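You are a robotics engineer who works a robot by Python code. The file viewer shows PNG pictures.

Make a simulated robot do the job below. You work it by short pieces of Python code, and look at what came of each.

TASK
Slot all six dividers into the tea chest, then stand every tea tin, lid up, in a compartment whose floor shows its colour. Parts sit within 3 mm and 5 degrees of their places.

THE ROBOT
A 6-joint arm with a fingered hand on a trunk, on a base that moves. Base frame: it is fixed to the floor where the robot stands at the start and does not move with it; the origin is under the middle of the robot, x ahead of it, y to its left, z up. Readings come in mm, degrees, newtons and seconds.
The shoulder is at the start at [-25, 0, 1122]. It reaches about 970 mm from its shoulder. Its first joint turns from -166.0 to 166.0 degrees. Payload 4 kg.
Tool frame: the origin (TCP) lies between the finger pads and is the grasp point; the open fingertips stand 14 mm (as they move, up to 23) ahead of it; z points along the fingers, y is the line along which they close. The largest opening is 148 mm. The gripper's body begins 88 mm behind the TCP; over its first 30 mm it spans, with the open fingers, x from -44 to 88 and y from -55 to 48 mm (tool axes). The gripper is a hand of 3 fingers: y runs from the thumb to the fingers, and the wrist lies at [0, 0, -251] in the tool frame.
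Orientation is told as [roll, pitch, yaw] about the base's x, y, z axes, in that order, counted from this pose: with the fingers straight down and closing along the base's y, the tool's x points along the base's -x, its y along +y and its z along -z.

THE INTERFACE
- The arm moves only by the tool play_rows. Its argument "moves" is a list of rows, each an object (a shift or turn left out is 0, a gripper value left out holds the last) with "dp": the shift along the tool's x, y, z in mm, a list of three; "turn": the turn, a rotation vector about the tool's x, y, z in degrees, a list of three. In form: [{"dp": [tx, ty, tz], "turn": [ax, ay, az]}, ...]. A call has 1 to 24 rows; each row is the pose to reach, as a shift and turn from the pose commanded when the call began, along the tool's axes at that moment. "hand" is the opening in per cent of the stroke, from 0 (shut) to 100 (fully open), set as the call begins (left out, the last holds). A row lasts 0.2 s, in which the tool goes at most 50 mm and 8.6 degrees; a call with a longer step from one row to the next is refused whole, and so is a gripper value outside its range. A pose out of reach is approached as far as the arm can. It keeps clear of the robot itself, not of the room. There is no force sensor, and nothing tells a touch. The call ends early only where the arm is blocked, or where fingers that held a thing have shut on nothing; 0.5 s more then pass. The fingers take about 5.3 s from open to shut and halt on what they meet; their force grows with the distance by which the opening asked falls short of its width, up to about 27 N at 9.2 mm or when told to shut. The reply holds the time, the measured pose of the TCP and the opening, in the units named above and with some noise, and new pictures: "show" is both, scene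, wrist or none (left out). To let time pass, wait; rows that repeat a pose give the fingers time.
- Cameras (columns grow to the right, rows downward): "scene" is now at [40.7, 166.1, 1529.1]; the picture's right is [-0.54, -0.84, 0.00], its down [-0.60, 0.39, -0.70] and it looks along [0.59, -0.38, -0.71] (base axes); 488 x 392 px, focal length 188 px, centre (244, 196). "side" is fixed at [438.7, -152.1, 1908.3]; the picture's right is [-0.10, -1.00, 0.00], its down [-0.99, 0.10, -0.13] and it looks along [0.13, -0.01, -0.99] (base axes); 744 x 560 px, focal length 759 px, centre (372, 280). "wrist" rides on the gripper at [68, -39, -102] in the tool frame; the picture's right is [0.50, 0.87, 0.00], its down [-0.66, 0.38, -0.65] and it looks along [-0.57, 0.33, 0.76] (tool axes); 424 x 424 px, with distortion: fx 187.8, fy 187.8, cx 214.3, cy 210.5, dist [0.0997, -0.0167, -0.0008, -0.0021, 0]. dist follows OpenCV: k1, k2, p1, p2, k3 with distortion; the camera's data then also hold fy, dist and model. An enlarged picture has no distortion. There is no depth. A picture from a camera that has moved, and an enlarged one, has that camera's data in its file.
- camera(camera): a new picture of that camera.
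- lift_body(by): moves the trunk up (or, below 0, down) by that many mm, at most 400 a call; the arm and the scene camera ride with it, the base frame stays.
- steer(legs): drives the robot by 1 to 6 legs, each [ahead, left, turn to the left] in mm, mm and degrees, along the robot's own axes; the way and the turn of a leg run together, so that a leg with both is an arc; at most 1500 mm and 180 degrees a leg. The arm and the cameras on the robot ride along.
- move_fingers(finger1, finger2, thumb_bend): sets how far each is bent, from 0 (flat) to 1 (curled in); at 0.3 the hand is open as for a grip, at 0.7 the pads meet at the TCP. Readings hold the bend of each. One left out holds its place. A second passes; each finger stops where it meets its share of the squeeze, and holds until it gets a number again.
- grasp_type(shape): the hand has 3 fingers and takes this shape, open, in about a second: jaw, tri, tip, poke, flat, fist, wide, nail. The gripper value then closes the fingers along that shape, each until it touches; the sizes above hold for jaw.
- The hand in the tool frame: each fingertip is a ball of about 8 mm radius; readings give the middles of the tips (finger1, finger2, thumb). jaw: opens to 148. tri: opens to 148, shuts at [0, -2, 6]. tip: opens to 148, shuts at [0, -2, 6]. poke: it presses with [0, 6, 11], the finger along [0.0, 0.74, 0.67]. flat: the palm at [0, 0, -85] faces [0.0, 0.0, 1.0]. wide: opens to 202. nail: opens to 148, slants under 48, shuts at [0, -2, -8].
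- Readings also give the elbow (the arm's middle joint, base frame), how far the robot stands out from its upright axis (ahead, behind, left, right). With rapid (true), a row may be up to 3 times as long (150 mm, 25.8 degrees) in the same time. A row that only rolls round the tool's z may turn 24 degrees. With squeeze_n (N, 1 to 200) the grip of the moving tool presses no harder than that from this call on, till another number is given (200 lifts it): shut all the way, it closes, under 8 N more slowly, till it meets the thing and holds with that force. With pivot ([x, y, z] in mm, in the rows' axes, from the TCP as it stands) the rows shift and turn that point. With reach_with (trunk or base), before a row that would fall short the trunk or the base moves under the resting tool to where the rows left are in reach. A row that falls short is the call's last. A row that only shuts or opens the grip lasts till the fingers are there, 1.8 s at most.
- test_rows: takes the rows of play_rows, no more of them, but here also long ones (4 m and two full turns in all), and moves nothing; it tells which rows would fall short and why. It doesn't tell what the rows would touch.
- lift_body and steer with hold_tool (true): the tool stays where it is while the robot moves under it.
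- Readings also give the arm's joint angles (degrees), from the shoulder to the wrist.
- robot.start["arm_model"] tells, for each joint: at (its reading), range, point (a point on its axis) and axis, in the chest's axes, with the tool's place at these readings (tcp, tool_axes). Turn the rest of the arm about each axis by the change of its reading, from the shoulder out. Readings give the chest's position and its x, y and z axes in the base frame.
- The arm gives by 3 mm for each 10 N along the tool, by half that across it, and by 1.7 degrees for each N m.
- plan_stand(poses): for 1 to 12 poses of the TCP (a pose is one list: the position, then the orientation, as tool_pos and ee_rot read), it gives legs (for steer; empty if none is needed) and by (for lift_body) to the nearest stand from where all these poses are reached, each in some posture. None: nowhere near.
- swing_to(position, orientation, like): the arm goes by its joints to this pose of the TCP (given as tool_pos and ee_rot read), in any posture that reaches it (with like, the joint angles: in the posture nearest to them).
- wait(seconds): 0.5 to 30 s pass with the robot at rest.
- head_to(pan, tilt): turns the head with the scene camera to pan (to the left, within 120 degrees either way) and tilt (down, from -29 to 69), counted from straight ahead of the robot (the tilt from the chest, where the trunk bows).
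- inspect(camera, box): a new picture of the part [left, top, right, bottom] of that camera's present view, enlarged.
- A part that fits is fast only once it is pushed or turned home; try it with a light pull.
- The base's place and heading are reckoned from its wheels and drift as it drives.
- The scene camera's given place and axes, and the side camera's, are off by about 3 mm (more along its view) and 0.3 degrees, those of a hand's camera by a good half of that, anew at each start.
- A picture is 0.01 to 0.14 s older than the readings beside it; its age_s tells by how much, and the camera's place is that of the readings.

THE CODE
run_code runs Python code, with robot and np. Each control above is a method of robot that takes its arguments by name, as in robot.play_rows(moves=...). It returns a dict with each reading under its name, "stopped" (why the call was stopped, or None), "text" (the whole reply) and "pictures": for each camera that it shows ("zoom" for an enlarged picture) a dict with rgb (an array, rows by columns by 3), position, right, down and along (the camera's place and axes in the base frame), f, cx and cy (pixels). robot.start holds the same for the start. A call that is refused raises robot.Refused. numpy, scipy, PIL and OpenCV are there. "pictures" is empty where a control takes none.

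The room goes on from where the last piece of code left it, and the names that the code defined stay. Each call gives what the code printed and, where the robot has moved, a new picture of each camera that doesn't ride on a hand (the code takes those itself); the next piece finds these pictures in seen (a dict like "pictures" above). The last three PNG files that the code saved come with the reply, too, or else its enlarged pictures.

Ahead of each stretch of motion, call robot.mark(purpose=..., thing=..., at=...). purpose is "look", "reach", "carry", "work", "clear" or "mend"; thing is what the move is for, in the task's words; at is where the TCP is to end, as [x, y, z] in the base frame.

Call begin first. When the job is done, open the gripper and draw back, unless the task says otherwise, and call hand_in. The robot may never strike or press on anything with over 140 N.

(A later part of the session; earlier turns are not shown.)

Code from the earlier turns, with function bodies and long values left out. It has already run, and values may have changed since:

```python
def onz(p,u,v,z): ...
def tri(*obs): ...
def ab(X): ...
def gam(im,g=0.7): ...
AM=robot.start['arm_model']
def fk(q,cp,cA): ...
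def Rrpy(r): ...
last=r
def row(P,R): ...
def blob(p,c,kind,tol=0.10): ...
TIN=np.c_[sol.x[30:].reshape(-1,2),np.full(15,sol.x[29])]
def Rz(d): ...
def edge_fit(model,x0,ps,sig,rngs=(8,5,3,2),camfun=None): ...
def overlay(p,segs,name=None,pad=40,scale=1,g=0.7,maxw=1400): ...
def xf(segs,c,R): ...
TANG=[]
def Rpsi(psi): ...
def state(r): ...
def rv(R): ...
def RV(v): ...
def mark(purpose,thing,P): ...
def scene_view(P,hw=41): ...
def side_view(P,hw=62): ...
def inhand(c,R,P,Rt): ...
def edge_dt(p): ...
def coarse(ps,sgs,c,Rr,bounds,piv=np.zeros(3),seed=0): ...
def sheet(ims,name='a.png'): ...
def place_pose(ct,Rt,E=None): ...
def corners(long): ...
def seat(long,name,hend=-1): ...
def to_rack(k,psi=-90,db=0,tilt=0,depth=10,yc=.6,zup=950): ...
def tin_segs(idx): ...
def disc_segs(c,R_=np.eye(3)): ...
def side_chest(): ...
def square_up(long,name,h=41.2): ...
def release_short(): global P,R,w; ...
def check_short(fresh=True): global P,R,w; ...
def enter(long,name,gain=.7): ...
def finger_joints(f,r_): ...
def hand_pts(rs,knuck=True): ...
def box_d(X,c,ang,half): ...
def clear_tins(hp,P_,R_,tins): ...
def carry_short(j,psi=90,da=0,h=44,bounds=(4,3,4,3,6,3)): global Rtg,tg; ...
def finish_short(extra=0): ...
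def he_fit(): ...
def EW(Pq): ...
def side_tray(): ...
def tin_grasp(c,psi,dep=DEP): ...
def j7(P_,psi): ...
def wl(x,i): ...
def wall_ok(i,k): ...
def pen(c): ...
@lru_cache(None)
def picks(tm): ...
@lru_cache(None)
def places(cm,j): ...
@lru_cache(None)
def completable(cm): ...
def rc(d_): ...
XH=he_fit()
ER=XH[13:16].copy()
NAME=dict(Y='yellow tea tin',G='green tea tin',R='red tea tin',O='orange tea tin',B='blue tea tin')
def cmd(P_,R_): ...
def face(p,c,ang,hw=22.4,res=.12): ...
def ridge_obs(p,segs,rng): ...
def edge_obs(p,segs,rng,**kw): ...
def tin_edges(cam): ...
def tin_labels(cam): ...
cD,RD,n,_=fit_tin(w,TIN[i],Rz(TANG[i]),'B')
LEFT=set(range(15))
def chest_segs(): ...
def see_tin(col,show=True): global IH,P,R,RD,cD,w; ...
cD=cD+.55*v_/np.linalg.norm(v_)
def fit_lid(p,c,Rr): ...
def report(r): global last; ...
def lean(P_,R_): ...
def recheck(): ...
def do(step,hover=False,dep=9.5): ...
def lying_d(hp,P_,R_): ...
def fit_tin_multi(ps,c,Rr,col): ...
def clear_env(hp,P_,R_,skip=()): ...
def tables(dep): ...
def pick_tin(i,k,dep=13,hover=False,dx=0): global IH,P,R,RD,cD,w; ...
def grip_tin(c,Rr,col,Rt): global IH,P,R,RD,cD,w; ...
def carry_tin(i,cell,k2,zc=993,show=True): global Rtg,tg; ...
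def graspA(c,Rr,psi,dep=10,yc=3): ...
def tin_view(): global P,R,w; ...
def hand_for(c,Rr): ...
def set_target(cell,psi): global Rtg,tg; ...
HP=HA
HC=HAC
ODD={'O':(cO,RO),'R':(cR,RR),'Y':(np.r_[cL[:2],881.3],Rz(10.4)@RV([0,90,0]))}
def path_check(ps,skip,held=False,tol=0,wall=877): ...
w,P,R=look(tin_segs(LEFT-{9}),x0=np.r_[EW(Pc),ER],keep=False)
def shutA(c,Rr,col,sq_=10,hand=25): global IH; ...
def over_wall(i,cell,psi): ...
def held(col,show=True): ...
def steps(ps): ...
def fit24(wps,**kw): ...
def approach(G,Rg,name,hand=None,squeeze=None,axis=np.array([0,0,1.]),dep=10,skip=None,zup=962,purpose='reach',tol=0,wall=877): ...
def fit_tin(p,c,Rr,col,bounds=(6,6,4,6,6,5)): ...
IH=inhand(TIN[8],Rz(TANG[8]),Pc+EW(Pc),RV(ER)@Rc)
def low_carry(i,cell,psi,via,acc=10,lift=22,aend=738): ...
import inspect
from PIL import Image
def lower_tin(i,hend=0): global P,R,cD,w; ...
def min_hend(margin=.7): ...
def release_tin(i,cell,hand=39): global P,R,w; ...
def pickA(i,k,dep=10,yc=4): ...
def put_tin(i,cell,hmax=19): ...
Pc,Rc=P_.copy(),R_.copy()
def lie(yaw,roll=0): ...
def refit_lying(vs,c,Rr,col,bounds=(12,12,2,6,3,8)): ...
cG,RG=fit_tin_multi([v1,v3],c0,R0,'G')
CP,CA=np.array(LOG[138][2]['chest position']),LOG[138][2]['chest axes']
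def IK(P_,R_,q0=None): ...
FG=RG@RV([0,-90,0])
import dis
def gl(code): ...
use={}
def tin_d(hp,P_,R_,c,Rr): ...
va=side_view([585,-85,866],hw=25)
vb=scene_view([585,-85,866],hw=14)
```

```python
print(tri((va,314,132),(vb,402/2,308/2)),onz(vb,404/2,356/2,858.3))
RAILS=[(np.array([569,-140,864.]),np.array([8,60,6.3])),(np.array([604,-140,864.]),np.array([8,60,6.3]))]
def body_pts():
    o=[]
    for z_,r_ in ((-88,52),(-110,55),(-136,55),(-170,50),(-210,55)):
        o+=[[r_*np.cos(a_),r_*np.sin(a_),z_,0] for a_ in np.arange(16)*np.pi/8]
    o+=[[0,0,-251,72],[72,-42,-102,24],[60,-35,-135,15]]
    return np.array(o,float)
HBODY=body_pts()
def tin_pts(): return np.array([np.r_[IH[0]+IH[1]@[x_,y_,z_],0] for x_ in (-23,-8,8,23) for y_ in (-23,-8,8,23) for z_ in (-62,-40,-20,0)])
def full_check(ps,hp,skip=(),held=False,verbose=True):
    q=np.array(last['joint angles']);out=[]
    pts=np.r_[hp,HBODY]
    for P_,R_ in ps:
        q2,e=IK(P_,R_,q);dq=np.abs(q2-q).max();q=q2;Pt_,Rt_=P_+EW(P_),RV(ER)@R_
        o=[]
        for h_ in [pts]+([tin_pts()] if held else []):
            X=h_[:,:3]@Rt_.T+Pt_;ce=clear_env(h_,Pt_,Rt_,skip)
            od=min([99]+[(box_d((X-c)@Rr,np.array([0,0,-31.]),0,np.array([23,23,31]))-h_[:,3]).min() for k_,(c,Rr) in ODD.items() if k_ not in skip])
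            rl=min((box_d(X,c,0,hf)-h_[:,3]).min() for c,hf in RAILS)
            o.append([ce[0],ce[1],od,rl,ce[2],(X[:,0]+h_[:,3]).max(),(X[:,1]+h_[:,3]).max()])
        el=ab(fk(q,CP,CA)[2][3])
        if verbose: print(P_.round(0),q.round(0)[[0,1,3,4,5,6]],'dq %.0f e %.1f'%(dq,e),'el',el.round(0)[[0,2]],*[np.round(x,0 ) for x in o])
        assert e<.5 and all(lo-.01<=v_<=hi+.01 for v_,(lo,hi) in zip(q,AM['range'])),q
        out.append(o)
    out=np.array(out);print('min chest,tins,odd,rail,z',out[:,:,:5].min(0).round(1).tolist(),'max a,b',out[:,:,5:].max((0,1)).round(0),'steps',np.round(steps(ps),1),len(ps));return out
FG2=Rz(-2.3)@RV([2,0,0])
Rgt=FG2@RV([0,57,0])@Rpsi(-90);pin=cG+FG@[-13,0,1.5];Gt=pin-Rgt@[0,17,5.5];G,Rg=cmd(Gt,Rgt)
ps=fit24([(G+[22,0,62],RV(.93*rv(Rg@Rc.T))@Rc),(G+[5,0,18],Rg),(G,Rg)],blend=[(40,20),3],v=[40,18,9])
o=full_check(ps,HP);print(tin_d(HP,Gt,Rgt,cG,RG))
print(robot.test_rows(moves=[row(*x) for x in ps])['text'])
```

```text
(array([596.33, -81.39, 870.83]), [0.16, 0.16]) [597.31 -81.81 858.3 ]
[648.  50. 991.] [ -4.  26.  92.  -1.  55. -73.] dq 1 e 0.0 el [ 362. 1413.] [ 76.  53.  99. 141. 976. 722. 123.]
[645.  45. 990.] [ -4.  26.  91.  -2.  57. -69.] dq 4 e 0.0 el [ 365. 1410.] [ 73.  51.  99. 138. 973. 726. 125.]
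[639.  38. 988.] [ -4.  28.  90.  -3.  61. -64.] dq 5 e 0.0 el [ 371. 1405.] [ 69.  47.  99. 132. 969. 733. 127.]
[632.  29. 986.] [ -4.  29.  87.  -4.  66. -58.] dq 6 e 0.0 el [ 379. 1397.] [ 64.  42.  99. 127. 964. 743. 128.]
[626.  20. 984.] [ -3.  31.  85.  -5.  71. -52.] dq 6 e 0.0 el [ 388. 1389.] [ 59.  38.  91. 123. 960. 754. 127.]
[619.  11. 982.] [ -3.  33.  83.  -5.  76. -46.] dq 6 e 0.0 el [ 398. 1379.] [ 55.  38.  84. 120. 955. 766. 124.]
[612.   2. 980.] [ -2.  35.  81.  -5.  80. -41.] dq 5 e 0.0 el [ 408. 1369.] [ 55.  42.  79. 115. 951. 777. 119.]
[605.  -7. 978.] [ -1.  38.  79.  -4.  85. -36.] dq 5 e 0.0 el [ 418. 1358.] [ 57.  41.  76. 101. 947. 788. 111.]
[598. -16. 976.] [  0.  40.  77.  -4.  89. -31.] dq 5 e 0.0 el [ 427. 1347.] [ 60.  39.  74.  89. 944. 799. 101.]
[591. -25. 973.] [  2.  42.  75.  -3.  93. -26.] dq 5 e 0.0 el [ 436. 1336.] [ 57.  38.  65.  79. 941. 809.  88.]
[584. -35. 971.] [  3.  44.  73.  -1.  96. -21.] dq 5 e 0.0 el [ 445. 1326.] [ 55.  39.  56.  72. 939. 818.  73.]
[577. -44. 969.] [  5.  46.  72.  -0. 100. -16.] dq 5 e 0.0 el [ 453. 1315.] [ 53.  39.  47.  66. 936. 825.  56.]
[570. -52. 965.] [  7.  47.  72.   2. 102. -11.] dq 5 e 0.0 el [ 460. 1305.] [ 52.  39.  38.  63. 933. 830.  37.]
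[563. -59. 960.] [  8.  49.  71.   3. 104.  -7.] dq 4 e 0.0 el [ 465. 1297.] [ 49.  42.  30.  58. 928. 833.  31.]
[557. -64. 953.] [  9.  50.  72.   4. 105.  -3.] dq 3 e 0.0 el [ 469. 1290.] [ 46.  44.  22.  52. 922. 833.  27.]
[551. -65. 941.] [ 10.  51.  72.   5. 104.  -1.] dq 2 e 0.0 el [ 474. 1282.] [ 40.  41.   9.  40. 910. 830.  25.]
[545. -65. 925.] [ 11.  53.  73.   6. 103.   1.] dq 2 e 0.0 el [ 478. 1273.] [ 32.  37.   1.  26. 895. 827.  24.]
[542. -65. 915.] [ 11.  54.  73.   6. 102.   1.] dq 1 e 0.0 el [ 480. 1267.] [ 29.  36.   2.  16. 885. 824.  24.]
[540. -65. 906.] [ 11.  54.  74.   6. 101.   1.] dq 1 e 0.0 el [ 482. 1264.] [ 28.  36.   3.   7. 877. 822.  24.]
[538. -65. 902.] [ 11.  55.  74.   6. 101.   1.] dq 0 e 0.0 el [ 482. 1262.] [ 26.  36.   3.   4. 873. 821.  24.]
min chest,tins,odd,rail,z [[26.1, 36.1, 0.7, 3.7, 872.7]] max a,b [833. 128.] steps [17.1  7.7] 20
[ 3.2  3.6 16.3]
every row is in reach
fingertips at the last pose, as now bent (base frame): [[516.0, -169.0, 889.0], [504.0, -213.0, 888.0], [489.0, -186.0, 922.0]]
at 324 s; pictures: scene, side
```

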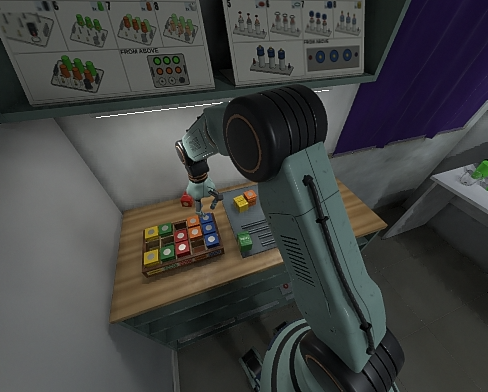

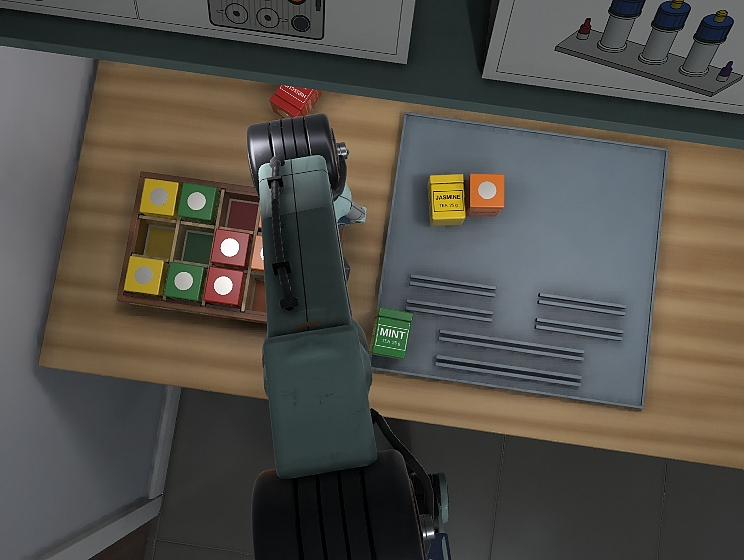

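```python
def play(poses,**kw):
    global Pc,Rc
    for P_,R_ in poses:
        Wr=P_-251*R_[:,2]
        assert 400<P_[0]<850 and -430<P_[1]<310 and 872<P_[2]<1100 and R_[2,2]<-.3 and Wr[0]<815 and Wr[1]<345,(P_,R_)
        assert P_[0]<600 or P_[2]<1030
    r=robot.play_rows(moves=[row(P_,R_) for P_,R_ in poses],**kw)
    Pc,Rc=np.array(poses[-1][0],float),poses[-1][1].copy();report(r)
    if r['stopped']:
        Pc,Rc=state(r)[:2];print(r['text']);raise RuntimeError('stopped')
    return r
H45=hand_pts((41.5,41.5,41.5))
ps=fit24([(G+[20,-1,66],RV(.99*rv(Rg@Rc.T))@Rc),(G+[5,-1,18],Rg),(G,Rg)],blend=[(22,20),3],v=[40,18,9])
o=full_check(ps,H45,verbose=False)
assert o[:,:,:4].min()>1.5
mark('mend',NAME['G'],G)
play(ps,hand=45,squeeze_n=5)
tin_view();w['fl']=np.sqrt(w['rgb'].astype(np.float32)*255)
c_1,R_1,n,sg=fit_tin(w,cG,RG,'G');print(n,c_1-cG,rv(R_1@RG.T))
print('tips in tin frame',(np.array(last['fingertips'])@R.T+P-c_1)@R_1)
sheet([overlay(w,sg,maxw=700,pad=200)])
```

```text
min chest,tins,odd,rail,z [[25.7, 35.7, 3.3, 3.3, 872.0]] max a,b [838. 129.] steps [18.1  7.6] 21
t 328.9 cmd [538.5 -65.3 902.2] fk-cmd [-0.2 -0.4  1.3] tips y [20.2, 20.3, -40.6] chest z 1126.8 
[(142, 92), (114, 88)] [ 2.47  0.5  -0.77] [-0.37 -1.78 -0.07]
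tips in tin frame [[  2.55  34.93 -13.93]
 [ -1.82 -37.04 -14.58]
 [-50.39   3.46 -47.53]]
at 329 s; pictures: scene, side, a.png
```

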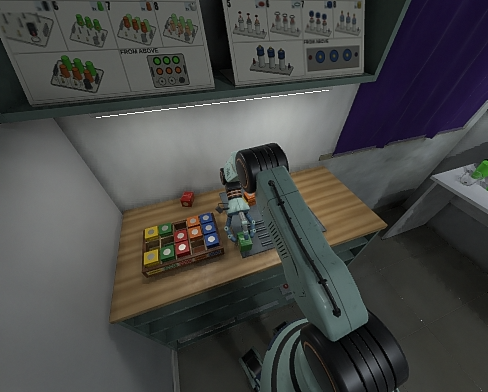

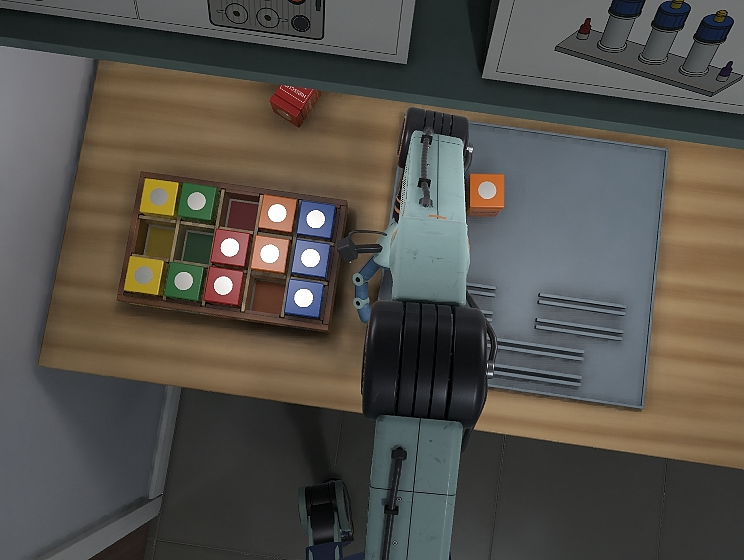

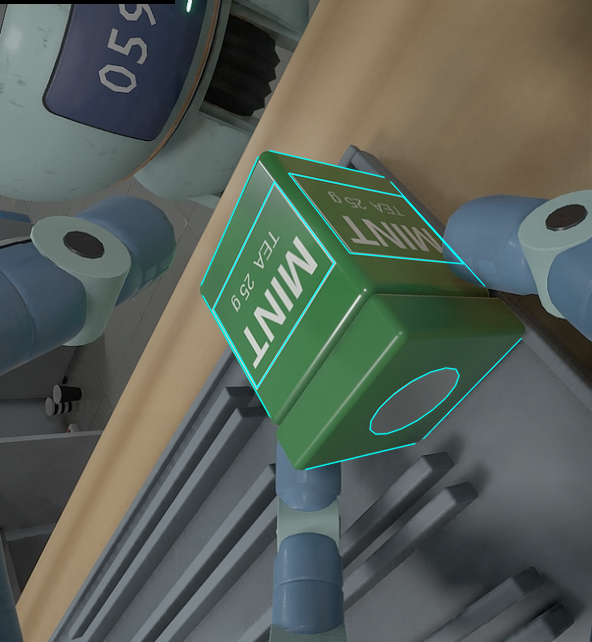

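```python
IH=inhand(c_1,R_1,P,R)
play([(Pc,Rc)],hand=18,squeeze_n=6)
held('G')
def tips_in_tin(): print('tips in tin',((np.array(last['fingertips'])-IH[0])@IH[1]).round(1).tolist(),'alpha',np.degrees(np.arctan2(IH[1][1,2],-IH[1][2,2])).round(1),'tin axis',((RV(ER)@Rc)@IH[1][:,2]).round(3))
tips_in_tin()
```

```text
t 334.1 cmd [538.5 -65.3 902.2] fk-cmd [ 0.3 -0.3  2. ] tips y [12.7, 13.0, -26.3] chest z 1126.8 
held [(123, 95), (89, 69)] slip [-0.63 -4.83 -0.91] [-3.03 -0.25 -0.27] 45.8 [[28.8, 12.7, 6.2], [-29.3, 13.0, 5.9], [0.1, -26.3, 3.5]]
tips in tin [[-0.3, 28.9, -16.1], [-4.1, -29.0, -16.2], [-37.3, 2.9, -33.5]] alpha 29.9 tin axis [ 1.   -0.03  0.06]
at 335 s; pictures: scene, side, a.png
```

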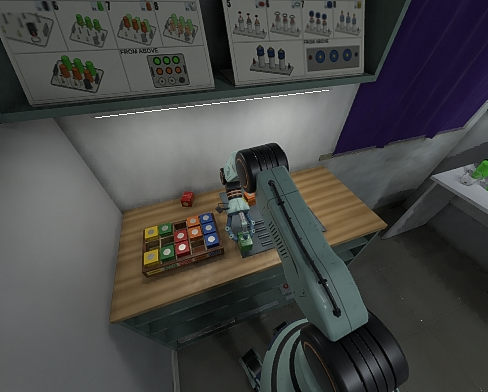

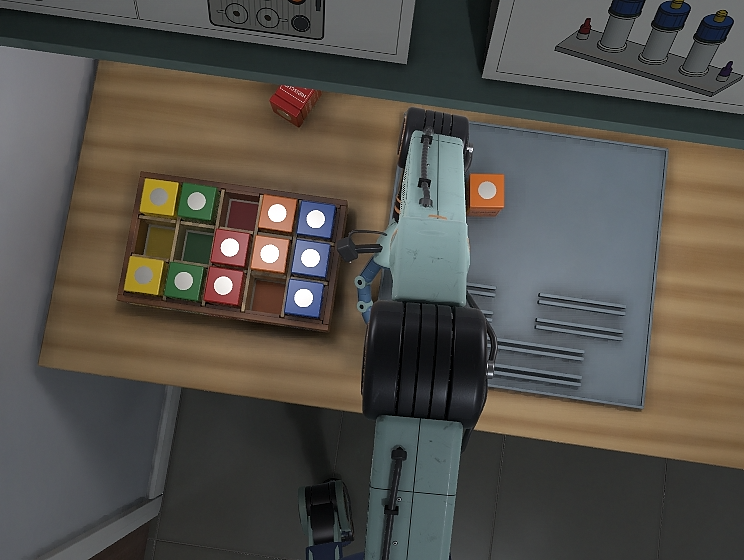

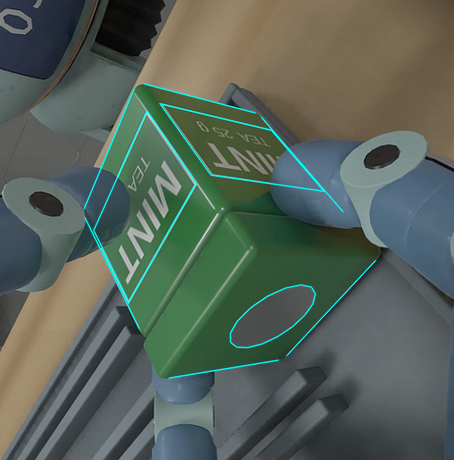

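```python
PIN=np.array([0,13,6.])
def swing_rows(R1,lift,n,dxy=(0,0),power=1):
    p0=Pc+Rc@PIN;dv=rv(R1@Rc.T);ps=[]
    ww=np.minimum(1,np.minimum(np.arange(1,n+1)/2.5,np.arange(n,0,-1)/3.));ss=np.cumsum(ww)/ww.sum()
    for s_ in ss:
        R_=RV(dv*s_)@Rc;ps.append((p0+np.r_[np.array(dxy)*s_,lift*np.sin(s_*np.pi/2)]-R_@PIN,R_))
    return ps
R1=cmd(Pc,Rpsi(-93))[1]
ps=swing_rows(R1,37,10,(0,2))
o=full_check(ps,HC,skip=('G',),held=True)
mark('mend',NAME['G'],ps[-1][0])
play(ps);ODD.pop('G')
def held_pivot(col,angs=range(-50,11,10)):
    global IH,cD,RD
    tin_view();best=None;pv=np.mean(last['fingertips'][:2],0)
    for an in angs:
        Q=RV([an,0,0]);c_,R_=P+R@(pv+Q@(IH[0]-pv)),R@Q@IH[1];cam=R_.T@(w['position']-c_)
        if 'fl' not in w: w['fl']=np.sqrt(w['rgb'].astype(np.float32)*255)
        c2,R2,f_=coarse([w],[tin_edges(cam)+tin_labels(cam)],c_,R_,(4,4,4,7,7,5),np.array([0,0,-16.]))
        if best is None or f_<best[0]: best=(f_,c2,R2,an)
    cD,RD,n,sg=fit_tin(w,best[1],best[2],col,bounds=(2,2,2,3,3,3));IH=inhand(cD,RD,P,R);print(best[3],n,last['fingertips']);tips_in_tin();sheet([overlay(w,sg,maxw=600,pad=150)])
held_pivot('G')
```

```text
[538. -65. 905.] [11. 52. 77.  6. 98.  1.] dq 3 e 0.0 el [ 476. 1276.] [ 29.  38.  34.   9. 879. 813.  25.] [ 58.  71.  99.   2. 859. 560. -39.]
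[536. -65. 910.] [10. 48. 82.  6. 91.  1.] dq 6 e 0.0 el [ 462. 1304.] [ 33.  38.  49.  17. 885. 797.  26.] [ 58.  71.  99.   3. 861. 562. -39.]
[535. -64. 916.] [10. 42. 89.  6. 84.  2.] dq 8 e 0.0 el [ 443. 1335.] [ 35.  39.  69.  26. 892. 774.  27.] [ 58.  70.  99.  12. 863. 564. -39.]
[533. -64. 922.] [10. 37. 95.  6. 76.  2.] dq 8 e 0.0 el [ 421. 1364.] [ 37.  43.  85.  33. 898. 748.  28.] [ 58.  70.  99.  18. 865. 566. -39.]
[532. -64. 926.] [ 10.  31. 101.   5.  68.   3.] dq 8 e 0.0 el [ 398. 1389.] [ 40.  44.  99.  38. 904. 721.  29.] [ 58.  70.  99.  22. 867. 568. -39.]
[531. -63. 929.] [  9.  27. 107.   5.  59.   3.] dq 8 e 0.0 el [ 375. 1410.] [ 44.  45.  99.  42. 909. 692.  31.] [ 58.  70.  99.  26. 869. 569. -39.]
[529. -63. 931.] [  9.  22. 113.   4.  51.   4.] dq 9 e 0.0 el [ 352. 1428.] [ 46.  46.  99.  46. 913. 662.  32.] [ 58.  70.  99.  25. 871. 570. -39.]
[528. -63. 932.] [  8.  18. 119.   3.  42.   6.] dq 9 e 0.0 el [ 330. 1442.] [ 48.  46.  99.  48. 916. 631.  34.] [ 58.  70.  99.  24. 872. 571. -39.]
[528. -62. 932.] [  7.  16. 123.   2.  36.   7.] dq 6 e 0.0 el [ 317. 1450.] [ 48.  46.  99.  49. 916. 610.  35.] [ 58.  70.  99.  23. 872. 571. -39.]
[528. -62. 931.] [  7.  15. 125.   2.  33.   8.] dq 3 e 0.0 el [ 311. 1453.] [ 49.  46.  99.  49. 917. 600.  35.] [ 58.  70.  99.  21. 872. 571. -39.]
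min chest,tins,odd,rail,z [[29.3, 37.5, 34.0, 9.3, 878.8], [57.5, 70.0, 99.0, 2.4, 858.9]] max a,b [813.  35.] steps [6.3 7. ] 10
t 337.1 cmd [527.5 -62.2 931.1] fk-cmd [ 0.4 -0.7  0.9] tips y [12.7, 13.0, -26.3] chest z 1126.8 
0 [(122, 96), (87, 68)] [[28.8, 12.7, 6.2], [-29.3, 13.0, 5.9], [0.1, -26.3, 3.5]]
tips in tin [[-0.3, 29.1, -16.0], [-3.5, -28.9, -16.1], [-36.4, 2.6, -34.5]] alpha 31.9 tin axis [ 0.53 -0.02  0.85]
at 338 s; pictures: scene, side, a.png
```

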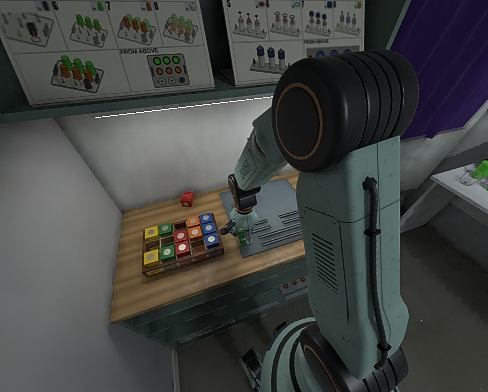

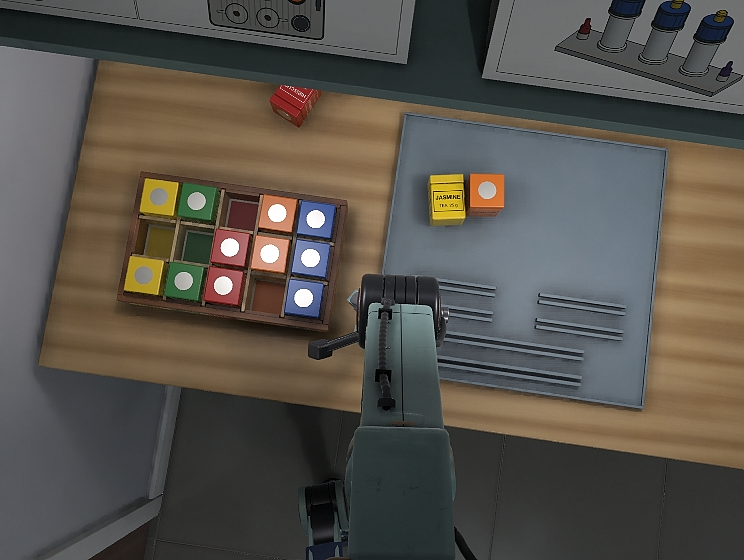

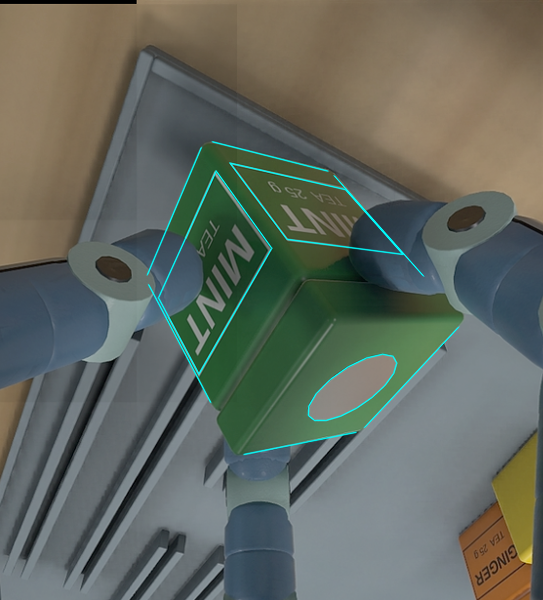

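```python
def stand_pose(ab_,psi,z=920.3):
    Rr=Rpsi(psi)@IH[1];ax=np.cross(Rr[:,2],[0,0,1]);Rr=RV(ax/np.linalg.norm(ax)*np.degrees(np.arccos(Rr[2,2])))@Rr
    c=np.r_[ab_,z];return c,Rr,*hand_for(c,Rr)
for psi in (-140,-160,-180,-40):
    cS,RS,Ps,Rs=stand_pose([523,-84],psi)
    ps=fit24([(Ps+[0,0,12],Rs),(Ps+[0,0,3],Rs)],blend=[(4,4)],v=[20,5],acc=10)
    print(psi,Ps);o=full_check(ps,HC,held=True,verbose=psi==-160)
```

```text
-140 [512.79 -70.96 902.64]
min chest,tins,odd,rail,z [[46.8, 28.5, 99.0, 36.0, 879.7], [59.0, 71.2, 99.0, 5.4, 861.3]] max a,b [597. 100.] steps [4.1 7.6] 14
-160 [517.63 -68.23 902.65]
[527. -62. 931.] [  7.  15. 125.   1.  32.   9.] dq 1 e 0.0 el [ 310. 1453.] [ 49.  47.  99.  50. 916. 598.  36.] [ 59.  71.  99.  24. 872. 570. -40.]
[527. -62. 930.] [  6.  14. 126.  -1.  31.  14.] dq 4 e 0.0 el [ 308. 1454.] [ 49.  48.  99.  50. 915. 594.  39.] [ 59.  72.  99.  24. 872. 571. -40.]
[526. -63. 929.] [  5.  14. 127.  -4.  29.  21.] dq 8 e 0.0 el [ 305. 1456.] [ 50.  49.  99.  51. 914. 586.  43.] [ 60.  73.  99.  23. 871. 572. -39.]
[526. -63. 928.] [  4.  13. 129. -10.  26.  34.] dq 12 e 0.0 el [ 301. 1457.] [ 51.  52.  99.  53. 911. 577.  48.] [ 58.  72.  99.  23. 870. 572. -38.]
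[525. -64. 926.] [  2.  13. 130. -20.  25.  51.] dq 17 e 0.0 el [ 299. 1458.] [ 54.  56.  99.  54. 908. 576.  54.] [ 57.  72.  99.  22. 869. 572. -38.]
[524. -65. 924.] [ -0.  13. 132. -30.  24.  70.] dq 19 e 0.0 el [ 298. 1458.] [ 57.  60.  99.  51. 905. 577.  58.] [ 58.  72.  99.  18. 868. 572. -39.]
[523. -65. 923.] [ -3.  14. 132. -40.  25.  89.] dq 19 e 0.0 el [ 300. 1457.] [ 60.  58.  99.  48. 902. 577.  63.] [ 59.  72.  99.  16. 868. 570. -40.]
[521. -66. 921.] [ -5.  15. 133. -48.  27. 105.] dq 16 e 0.0 el [ 303. 1454.] [ 55.  51.  99.  45. 899. 576.  77.] [ 60.  73.  99.  10. 868. 568. -42.]
[520. -66. 919.] [ -7.  16. 133. -53.  30. 119.] dq 13 e 0.0 el [ 308. 1450.] [ 49.  46.  99.  44. 896. 575.  90.] [ 63.  75.  99.   6. 868. 565. -44.]
[520. -67. 918.] [ -9.  17. 132. -56.  33. 128.] dq 10 e 0.0 el [ 312. 1446.] [ 42.  42.  99.  42. 894. 574. 101.] [ 65.  77.  99.   5. 869. 562. -46.]
[519. -67. 917.] [-10.  18. 132. -57.  36. 135.] dq 7 e 0.0 el [ 317. 1443.] [ 36.  38.  99.  42. 892. 573. 110.] [ 68.  80.  99.   6. 869. 559. -49.]
[518. -68. 915.] [-11.  19. 131. -58.  38. 140.] dq 5 e 0.0 el [ 321. 1439.] [ 31.  36.  99.  41. 890. 573. 117.] [ 70.  82.  99.   6. 869. 557. -51.]
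[518. -68. 914.] [-12.  20. 131. -58.  39. 144.] dq 4 e 0.0 el [ 325. 1436.] [ 28.  33.  99.  40. 888. 575. 122.] [ 71.  83.  99.   7. 869. 555. -52.]
[518. -68. 912.] [-12.  21. 130. -58.  40. 146.] dq 2 e 0.0 el [ 328. 1433.] [ 25.  31.  99.  39. 886. 577. 126.] [ 72.  84.  99.   8. 868. 554. -53.]
[518. -68. 909.] [-12.  21. 130. -58.  40. 148.] dq 1 e 0.0 el [ 331. 1431.] [ 23.  27.  99.  35. 882. 578. 127.] [ 72.  85.  99.   8. 864. 553. -54.]
[518. -68. 906.] [-12.  22. 130. -59.  40. 148.] dq 1 e 0.0 el [ 333. 1429.] [ 22.  24.  99.  33. 880. 578. 127.] [ 72.  85.  99.   8. 861. 553. -54.]
min chest,tins,odd,rail,z [[22.0, 24.4, 99.0, 32.7, 879.7], [57.4, 71.2, 99.0, 5.3, 861.3]] max a,b [598. 127.] steps [3.8 7.8] 16
-180 [523.12 -67.31 902.66]
min chest,tins,odd,rail,z [[12.7, 20.4, 99.0, 32.1, 879.7], [56.0, 69.7, 99.0, 5.4, 861.3]] max a,b [618. 136.] steps [3.6 7.5] 19
-40 [512.55 -95.48 902.65]
min chest,tins,odd,rail,z [[48.8, 46.8, 99.0, 33.4, 879.7], [58.7, 70.9, 99.0, 5.4, 861.3]] max a,b [598.  34.] steps [4.9 7.5] 15
at 338 s; pictures: none, as the robot has not moved
```

```python
cS,RS,Ps,Rs=stand_pose([523,-84],-40)
ps=fit24([(Ps+[0,0,12],Rs),(Ps+[0,0,-1],Rs)],blend=[(4,4)],v=[20,5],acc=10,w=7)
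o=full_check(ps,HC,held=True)
t_=robot.test_rows(moves=[row(*x) for x in ps])['text'];print(t_);assert t_.startswith('every row')
mark('mend',NAME['G'],Ps);play(ps)
held('G',show=False);tips_in_tin();print(cD-cS,rv(RD@RS.T))
va=side_view(cS-[0,0,25],hw=50);vb=scene_view(cS-[0,0,25],hw=30)
c_1,R_1=fit_tin_multi([va,vb],cD,RD,'G')
```

```text
[527. -63. 931.] [  7.  15. 125.   2.  32.   7.] dq 1 e 0.0 el [ 310. 1453.] [ 49.  47.  99.  49. 916. 598.  34.] [ 59.  71.  99.  23. 872. 570. -40.]
[527. -64. 930.] [  8.  14. 126.   3.  30.   4.] dq 3 e 0.0 el [ 308. 1455.] [ 49.  47.  99.  49. 916. 593.  31.] [ 59.  71.  99.  22. 872. 571. -40.]
[526. -66. 929.] [  8.  14. 128.   5.  28.  -2.] dq 6 e 0.0 el [ 304. 1457.] [ 50.  48.  99.  48. 914. 585.  25.] [ 59.  72.  99.  20. 871. 571. -40.]
[525. -68. 928.] [ 10.  13. 130.  10.  24. -11.] dq 9 e 0.0 el [ 299. 1460.] [ 52.  50.  99.  46. 911. 574.  16.] [ 60.  71.  99.  17. 870. 571. -40.]
[523. -72. 926.] [ 12.  12. 133.  18.  20. -27.] dq 15 e 0.0 el [ 294. 1462.] [ 54.  53.  99.  45. 908. 567.   4.] [ 61.  71.  99.  14. 869. 571. -40.]
[522. -75. 925.] [ 14.  11. 135.  32.  18. -48.] dq 21 e 0.0 el [ 291. 1464.] [ 56.  57.  99.  44. 905. 567.  -9.] [ 61.  72.  99.  11. 868. 570. -41.]
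[520. -79. 923.] [ 16.  11. 137.  50.  17. -73.] dq 25 e 0.0 el [ 291. 1464.] [ 59.  62.  99.  43. 902. 566. -23.] [ 62.  73.  99.   9. 868. 569. -41.]
[518. -83. 921.] [ 19.  12. 139.  66.  18. -97.] dq 24 e 0.0 el [ 292. 1463.] [ 63.  67.  99.  42. 899. 566. -30.] [ 64.  74.  99.   7. 868. 567. -43.]
[517. -86. 919.] [  22.   12.  140.   77.   21. -116.] dq 18 e 0.0 el [ 296. 1462.] [ 67.  71.  99.  42. 896. 566. -36.] [ 65.  76.  99.   6. 868. 565. -44.]
[516. -89. 918.] [  25.   13.  141.   83.   24. -128.] dq 12 e 0.0 el [ 300. 1459.] [ 70.  75.  99.  42. 894. 565. -39.] [ 66.  78.  99.   6. 869. 562. -46.]
[515. -91. 917.] [  27.   14.  142.   85.   27. -136.] dq 8 e 0.0 el [ 305. 1457.] [ 72.  79.  99.  42. 892. 564. -43.] [ 68.  80.  99.   5. 869. 560. -48.]
[514. -93. 916.] [  28.   15.  142.   87.   30. -142.] dq 6 e 0.0 el [ 309. 1454.] [ 75.  83.  99.  42. 891. 563. -45.] [ 69.  81.  99.   5. 870. 558. -49.]
[513. -94. 915.] [  30.   16.  142.   87.   32. -146.] dq 4 e 0.0 el [ 312. 1452.] [ 77.  86.  99.  41. 889. 563. -47.] [ 70.  82.  99.   6. 869. 557. -51.]
[513. -95. 913.] [  31.   17.  142.   88.   33. -149.] dq 3 e 0.0 el [ 316. 1450.] [ 78.  88.  99.  40. 887. 562. -49.] [ 70.  83.  99.   6. 868. 556. -52.]
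[513. -95. 909.] [  31.   18.  142.   89.   33. -151.] dq 2 e 0.0 el [ 320. 1447.] [ 78.  88.  99.  37. 883. 562. -49.] [ 71.  84.  99.   6. 865. 555. -52.]
[513. -95. 904.] [  31.   18.  142.   90.   33. -153.] dq 2 e 0.0 el [ 325. 1444.] [ 76.  87.  99.  32. 878. 562. -49.] [ 71.  84.  99.   6. 860. 555. -52.]
[513. -95. 902.] [  31.   19.  142.   91.   33. -154.] dq 1 e 0.0 el [ 328. 1443.] [ 75.  87.  99.  30. 876. 562. -49.] [ 71.  84.  99.   6. 857. 555. -52.]
min chest,tins,odd,rail,z [[48.8, 46.7, 99.0, 29.7, 875.7], [58.7, 70.8, 99.0, 5.4, 857.3]] max a,b [598.  34.] steps [4.7 6.6] 17
every row is in reach
fingertips at the last pose, as now bent (base frame): [[470.0, -182.0, 904.0], [505.0, -229.0, 904.0], [460.0, -226.0, 885.0]]
t 343.5 cmd [512.5 -95.5 901.7] fk-cmd [ 0.5 -0.6  1.6] tips y [12.7, 13.0, -26.3] chest z 1126.8 
held [(122, 76), (84, 67)] slip [ 0.15 -0.14 -0.16] [ 0.22 -0.28 -0.11] 45.7 [[28.8, 12.7, 6.2], [-29.0, 13.0, 5.1], [0.1, -26.3, 3.5]]
tips in tin [[-0.0, 29.0, -15.9], [-3.6, -28.7, -15.7], [-36.1, 2.6, -34.7]] alpha 32.1 tin axis [-0.    0.01  1.  ]
[-0.24 -0.06 -0.93] [-0.36 -0.09 -0.06]
[521.57 -84.11 919.56] [-1.48 -1.64 54.3 ] axis [-0.04  0.01  1.  ] [(98, 75), (0, 0), (78, 28), (20, 6)]
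at 347 s; pictures: scene, side, a.png
```

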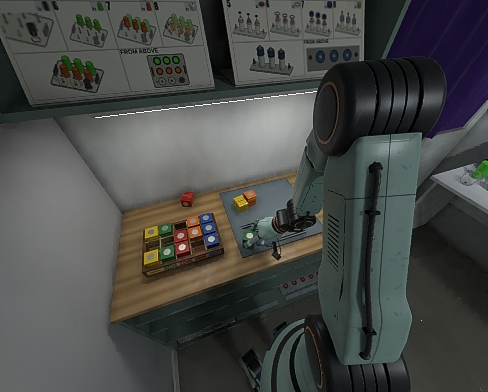

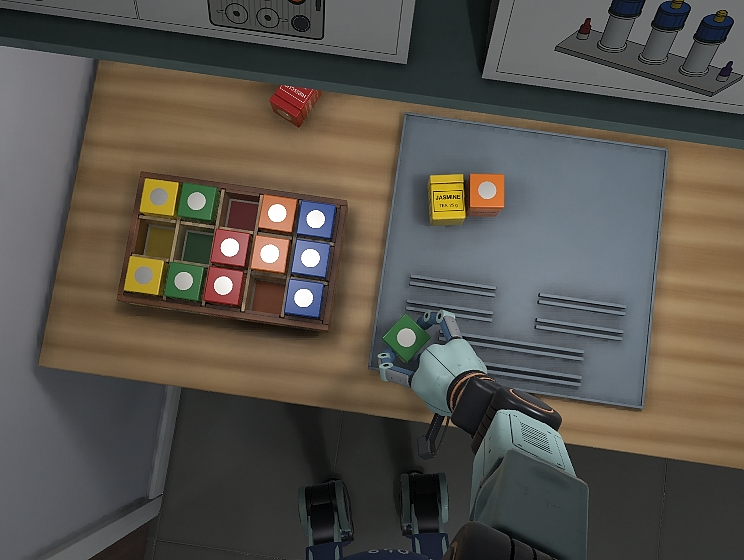

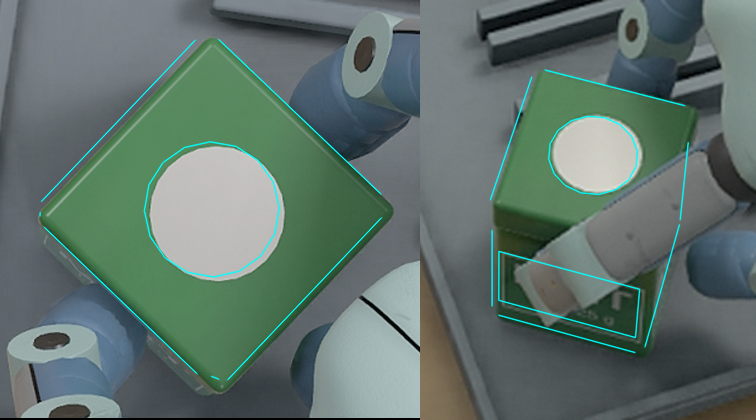

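```python
mark('mend',NAME['G'],Pc)
play([(Pc,Rc)],hand=43,squeeze_n=20)
def locate_standing(i,c,Rr):
    va=side_view(c,hw=45);b_=blob(va,c,'disc');print('blob',b_)
    if b_ is not None: c=np.r_[b_[:2],c[2]]
    an=rv(Rr)[2];cam=Rz(an).T@(va['position']-c);sg=[s for s in tin_edges(cam) if s[0][2]>-10]
    va['fl']=np.sqrt(va['rgb'].astype(np.float32)*255)
    x,n=edge_fit(lambda x,k:xf(sg,c+[x[0],x[1],0],Rz(an+x[2])),np.zeros(3),[va],(3,3,3),rngs=(12,8,5,3,2))
    TIN[i]=c+[x[0],x[1],0];TANG[i]=an+x[2];print(TIN[i],TANG[i],n);sheet([overlay(va,xf(sg,TIN[i],Rz(TANG[i])),maxw=420)])
locate_standing(7,np.array([521,-85,920.3]),Rz(54))
held('G',show=False);print('hand err',TIN[7]-cD,rv(Rz(TANG[7])@RD.T))
```

```text
t 347.8 cmd [512.5 -95.5 901.7] fk-cmd [ 0.6 -0.7  1.5] tips y [19.5, 19.4, -40.0] chest z 1126.8 
blob [522.82 -82.92 920.3 ]
[522.77 -82.96 920.3 ] 53.86569230419548 [(146, 106)]
held [(144, 94), (114, 82)] slip [-0.02  2.48  1.6 ] [-0.45 -0.05 -0.17] 64.9 [[35.5, 19.5, 5.8], [-33.3, 19.4, 5.9], [0.4, -40.0, 6.5]]
hand err [-1.9  -1.15  0.98] [0.1  0.48 0.37]
at 348 s; pictures: scene, side, a.png
```

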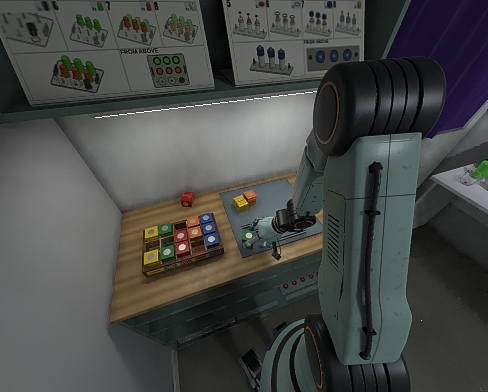

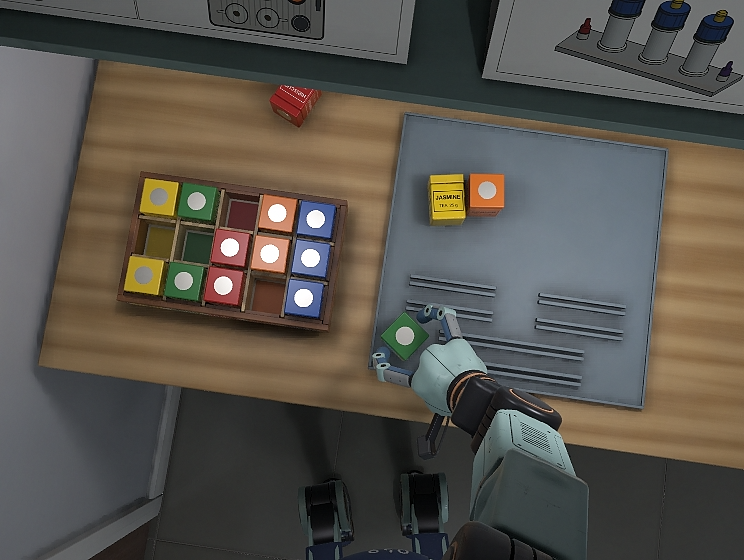

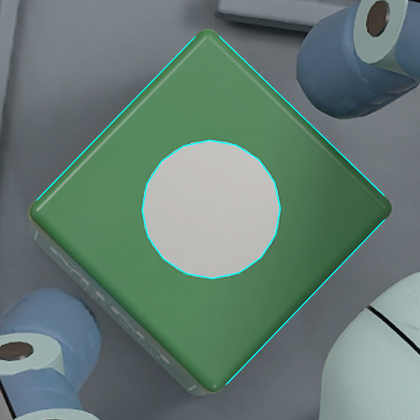

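```python
LEFT.add(7)
Gt,Rt=graspA(TIN[7],Rz(TANG[7]),-90,14,13);G,Rg=cmd(Gt,Rt)
ps=fit24([((Pc+G)/2+[0,0,1],RV(.5*rv(Rg@Rc.T))@Rc),(G,Rg)],blend=[3],v=[10,10],acc=12,w=7)
o=full_check(ps,HP);assert o[:,:,:4].min()>1.5
mark('mend',NAME['G'],G);play(ps)
shutA(TIN[7],Rz(TANG[7]),'G',sq_=20,hand=20);tips_in_tin()
```

```text
[513. -95. 902.] [  30.   19.  141.   90.   32. -152.] dq 1 e 0.0 el [ 326. 1444.] [ 71.   2.  99.  29. 868. 566. -45.]
[513. -95. 903.] [  29.   18.  141.   86.   30. -147.] dq 5 e 0.0 el [ 322. 1447.] [ 71.   3.  99.  29. 871. 567. -44.]
[513. -95. 905.] [  26.   16.  139.   77.   26. -136.] dq 11 e 0.0 el [ 316. 1451.] [ 70.   3.  99.  30. 875. 569. -43.]
[514. -94. 907.] [  22.   15.  137.   60.   22. -116.] dq 20 e 0.0 el [ 311. 1454.] [ 68.   3.  99.  30. 880. 571. -41.]
[514. -94. 909.] [ 19.  15. 135.  39.  21. -94.] dq 22 e 0.0 el [ 310. 1455.] [ 65.   3.  99.  29. 886. 574. -38.]
[514. -93. 910.] [ 16.  15. 132.  24.  22. -77.] dq 17 e 0.0 el [ 311. 1454.] [ 64.   3.  99.  29. 890. 577. -35.]
[515. -93. 911.] [ 14.  15. 131.  13.  25. -66.] dq 11 e 0.0 el [ 313. 1453.] [ 62.   3.  99.  29. 894. 580. -32.]
[515. -93. 912.] [ 13.  16. 129.   7.  27. -59.] dq 7 e 0.0 el [ 316. 1451.] [ 62.   3.  99.  29. 896. 582. -29.]
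[515. -93. 912.] [ 12.  16. 128.   4.  28. -56.] dq 3 e 0.0 el [ 318. 1450.] [ 61.   3.  99.  28. 898. 586. -23.]
[515. -93. 912.] [ 11.  16. 128.   3.  28. -55.] dq 1 e 0.0 el [ 318. 1450.] [ 61.   3.  99.  28. 898. 587. -21.]
min chest,tins,odd,rail,z [[61.0, 2.5, 99.0, 28.3, 868.3]] max a,b [587. -21.] steps [2.3 5.9] 10
t 350.3 cmd [515.  -92.8 912.3] fk-cmd [-0.2 -0.3  1.4] tips y [19.5, 19.4, -40.0] chest z 1126.8 
t 351.4 cmd [515.  -92.8 912.3] fk-cmd [-0.6 -1.   0.7] tips y [10.2, 10.9, -20.3] chest z 1126.8 
held [(106, 94), (60, 46)] slip [-1.1  -3.59 -1.08] [3.96 0.9  0.27] 43.9 [[28.1, 10.2, 3.7], [-29.0, 10.9, 5.4], [-0.7, -20.3, 2.0]]
tips in tin [[1.5, 29.0, -13.2], [2.6, -28.1, -13.9], [-28.9, 0.1, -13.1]] alpha 4.0 tin axis [0.05 0.05 1.  ]
at 351 s; pictures: scene, side, a.png
```

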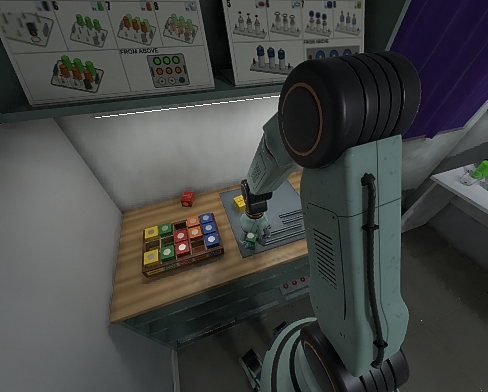

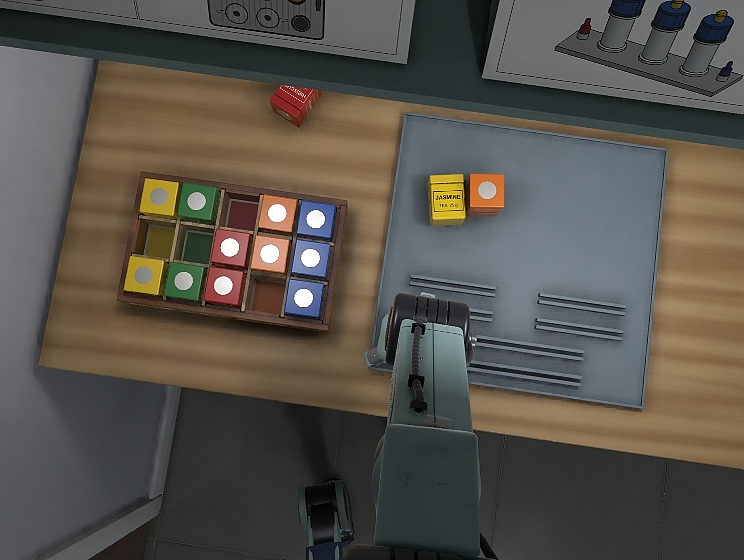

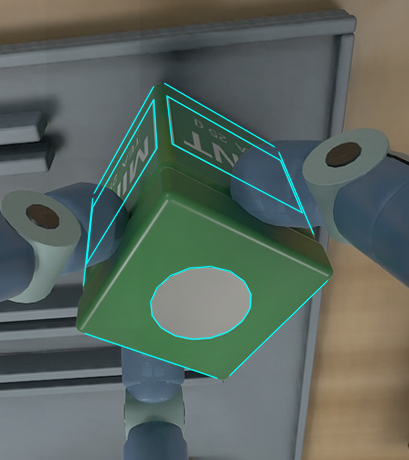

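```python
carry_tin(7,(0,1),-90,zc=987)
n=see_tin('G');tips_in_tin();print(min_hend())
```

```text
rows 24 clear 7.2 5.8 wall 642 reach 565
t 356.5 cmd [597.1 215.9 958.6] fk-cmd [-0.1 -0.8  1.1] tips y [10.2, 12.1, -19.0] chest z 1126.8 
pnp [(656, 402)] true-cmd [-2.11 -2.24 -0.56] [-0.14 -0.02  0.07]
tin [(85, 67), (56, 43)] in hand [-1.08 10.06 -8.91] top [-1.87 -0.96 44.92] bottom [-2.17 -1.13  4.92] rot [-0.15  0.28  0.87]
tips in tin [[1.2, 29.0, -13.0], [2.8, -27.4, -12.7], [-28.1, 0.8, -13.4]] alpha 4.2 tin axis [ 0. -0.  1.]
26.5
at 357 s; pictures: scene, side, a.png
```

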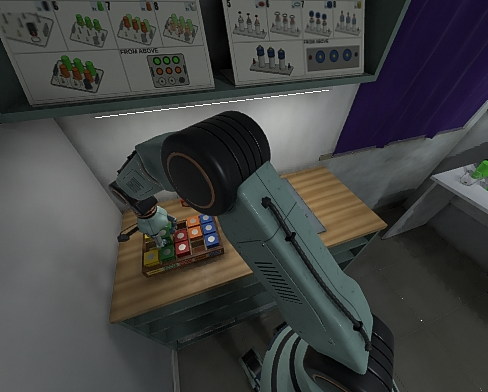

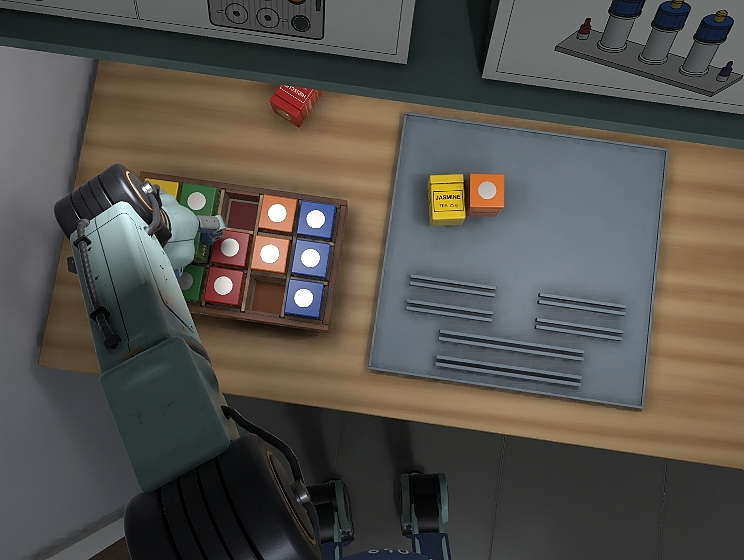

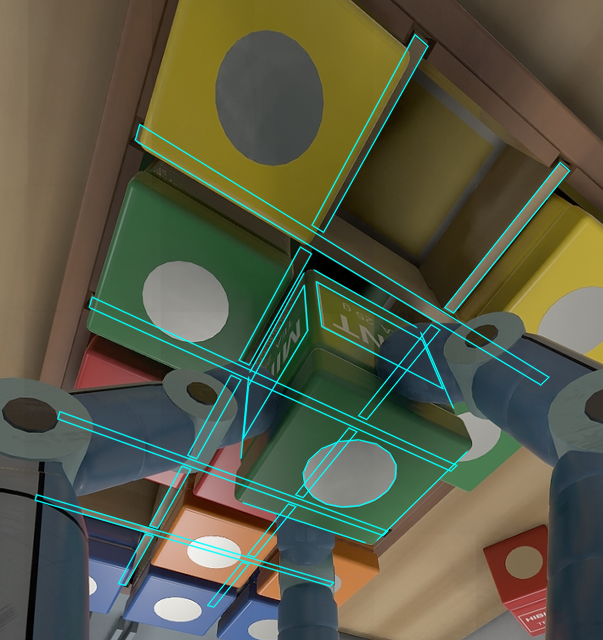

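```python
assert lower_tin(7,24.5)
release_tin(7,(0,1),hand=41)
```

```text
t 358.4 cmd [599.  217.  938.1] fk-cmd [0.3 0.3 2.2] tips y [10.9, 12.1, -19.0] chest z 1126.8 
pnp [(610, 398)] true-cmd [-1.78 -1.36  0.47] [ 0.09 -0.25 -0.09]
lowered [(62, 54)] [ 0.6   0.45 25.38] slip [-0.33  0.26  0.22]
t 359.7 cmd [599.  217.  938.1] fk-cmd [0.2 0.3 2.3] tips y [19.2, 19.2, -37.2] chest z 1126.8 
pnp [(715, 447)] true-cmd [-1.76 -1.38  1.11] [ 0.12 -0.23 -0.09]
released [(70, 68)] [0.56 1.1  0.03] [ 0.06 -0.03 -1.93] 60.5 [[33.6, 19.2, 6.6], [-34.1, 19.2, 6.1], [0.1, -37.2, 5.9]]
at 360 s; pictures: scene, side, a.png
```

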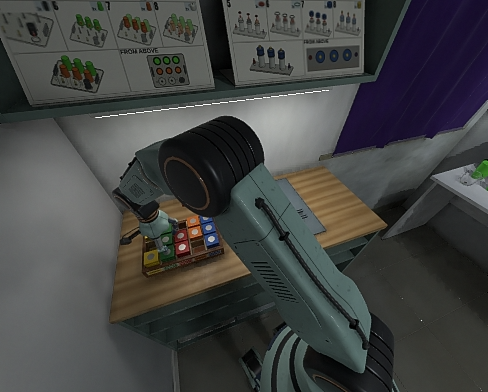

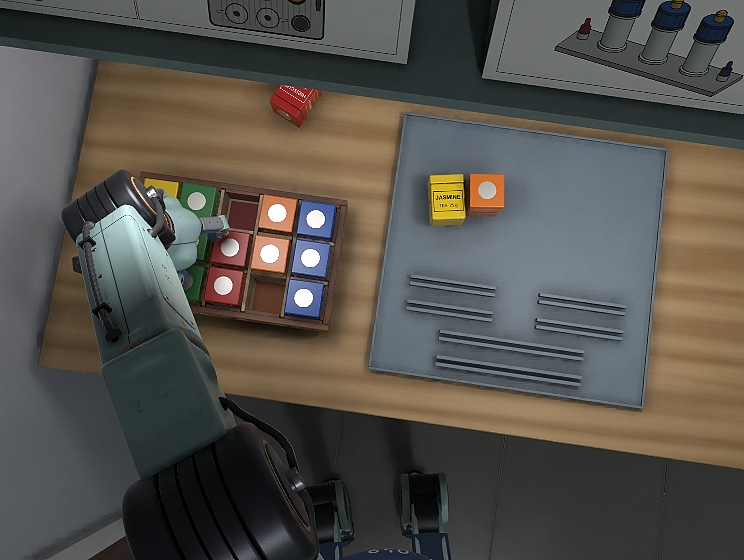

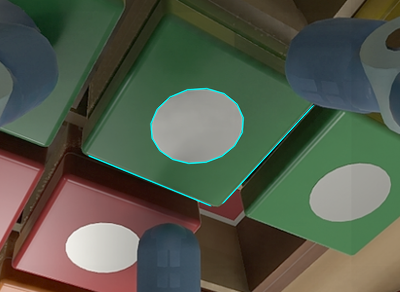

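```python
print(EW(Pc));XH=XH.copy();XH[6:9]+=[-1.5,-.6,1.7]
recheck()
v2=side_view([720,-115,890],hw=45);v4=scene_view([720,-115,890],hw=30)
best=None
v2['fl']=np.sqrt(v2['rgb'].astype(np.float32)*255)
for da in (2,5):
  for db in (-4,-1):
    c_1=ODD['Y'][0]+[da,db,0];R_1=lie(8.5);cam=R_1.T@(v2['position']-c_1);sg=tin_labels(cam)
    x,n=edge_fit(lambda x,k:xf(sg,c_1+[x[0],x[1],0],lie(8.5+x[2])),np.zeros(3),[dict(v2,ridge=-1)],(5,5,5),rngs=(20,12,6,3,2));print(c_1[:2]+x[:2],8.5+x[2],n)
    if best is None or n[0][1]>best[0]: best=(n[0][1],c_1+[x[0],x[1],0],8.5+x[2])
cY,RY=fit_tin_multi([v2,v4],best[1],lie(best[2]),'Y')
```

```text
[ 0.48 -1.21 -0.14]
{6: [-0.0, 0.0]}
[ 749.6  -110.13] 10.449974977528008 [(80, 60)]
[ 749.6  -110.13] 10.450263975472467 [(80, 60)]
[ 749.6  -110.13] 10.449875607321692 [(80, 60)]
[ 749.6  -110.13] 10.450165713488438 [(80, 60)]
[ 745.97 -109.79  886.08] [-8.17 93.82  8.48] axis [ 0.98  0.18 -0.07] [(88, 64), (79, 59), (3, 0), (9, 6)]
at 360 s; pictures: a.png
```

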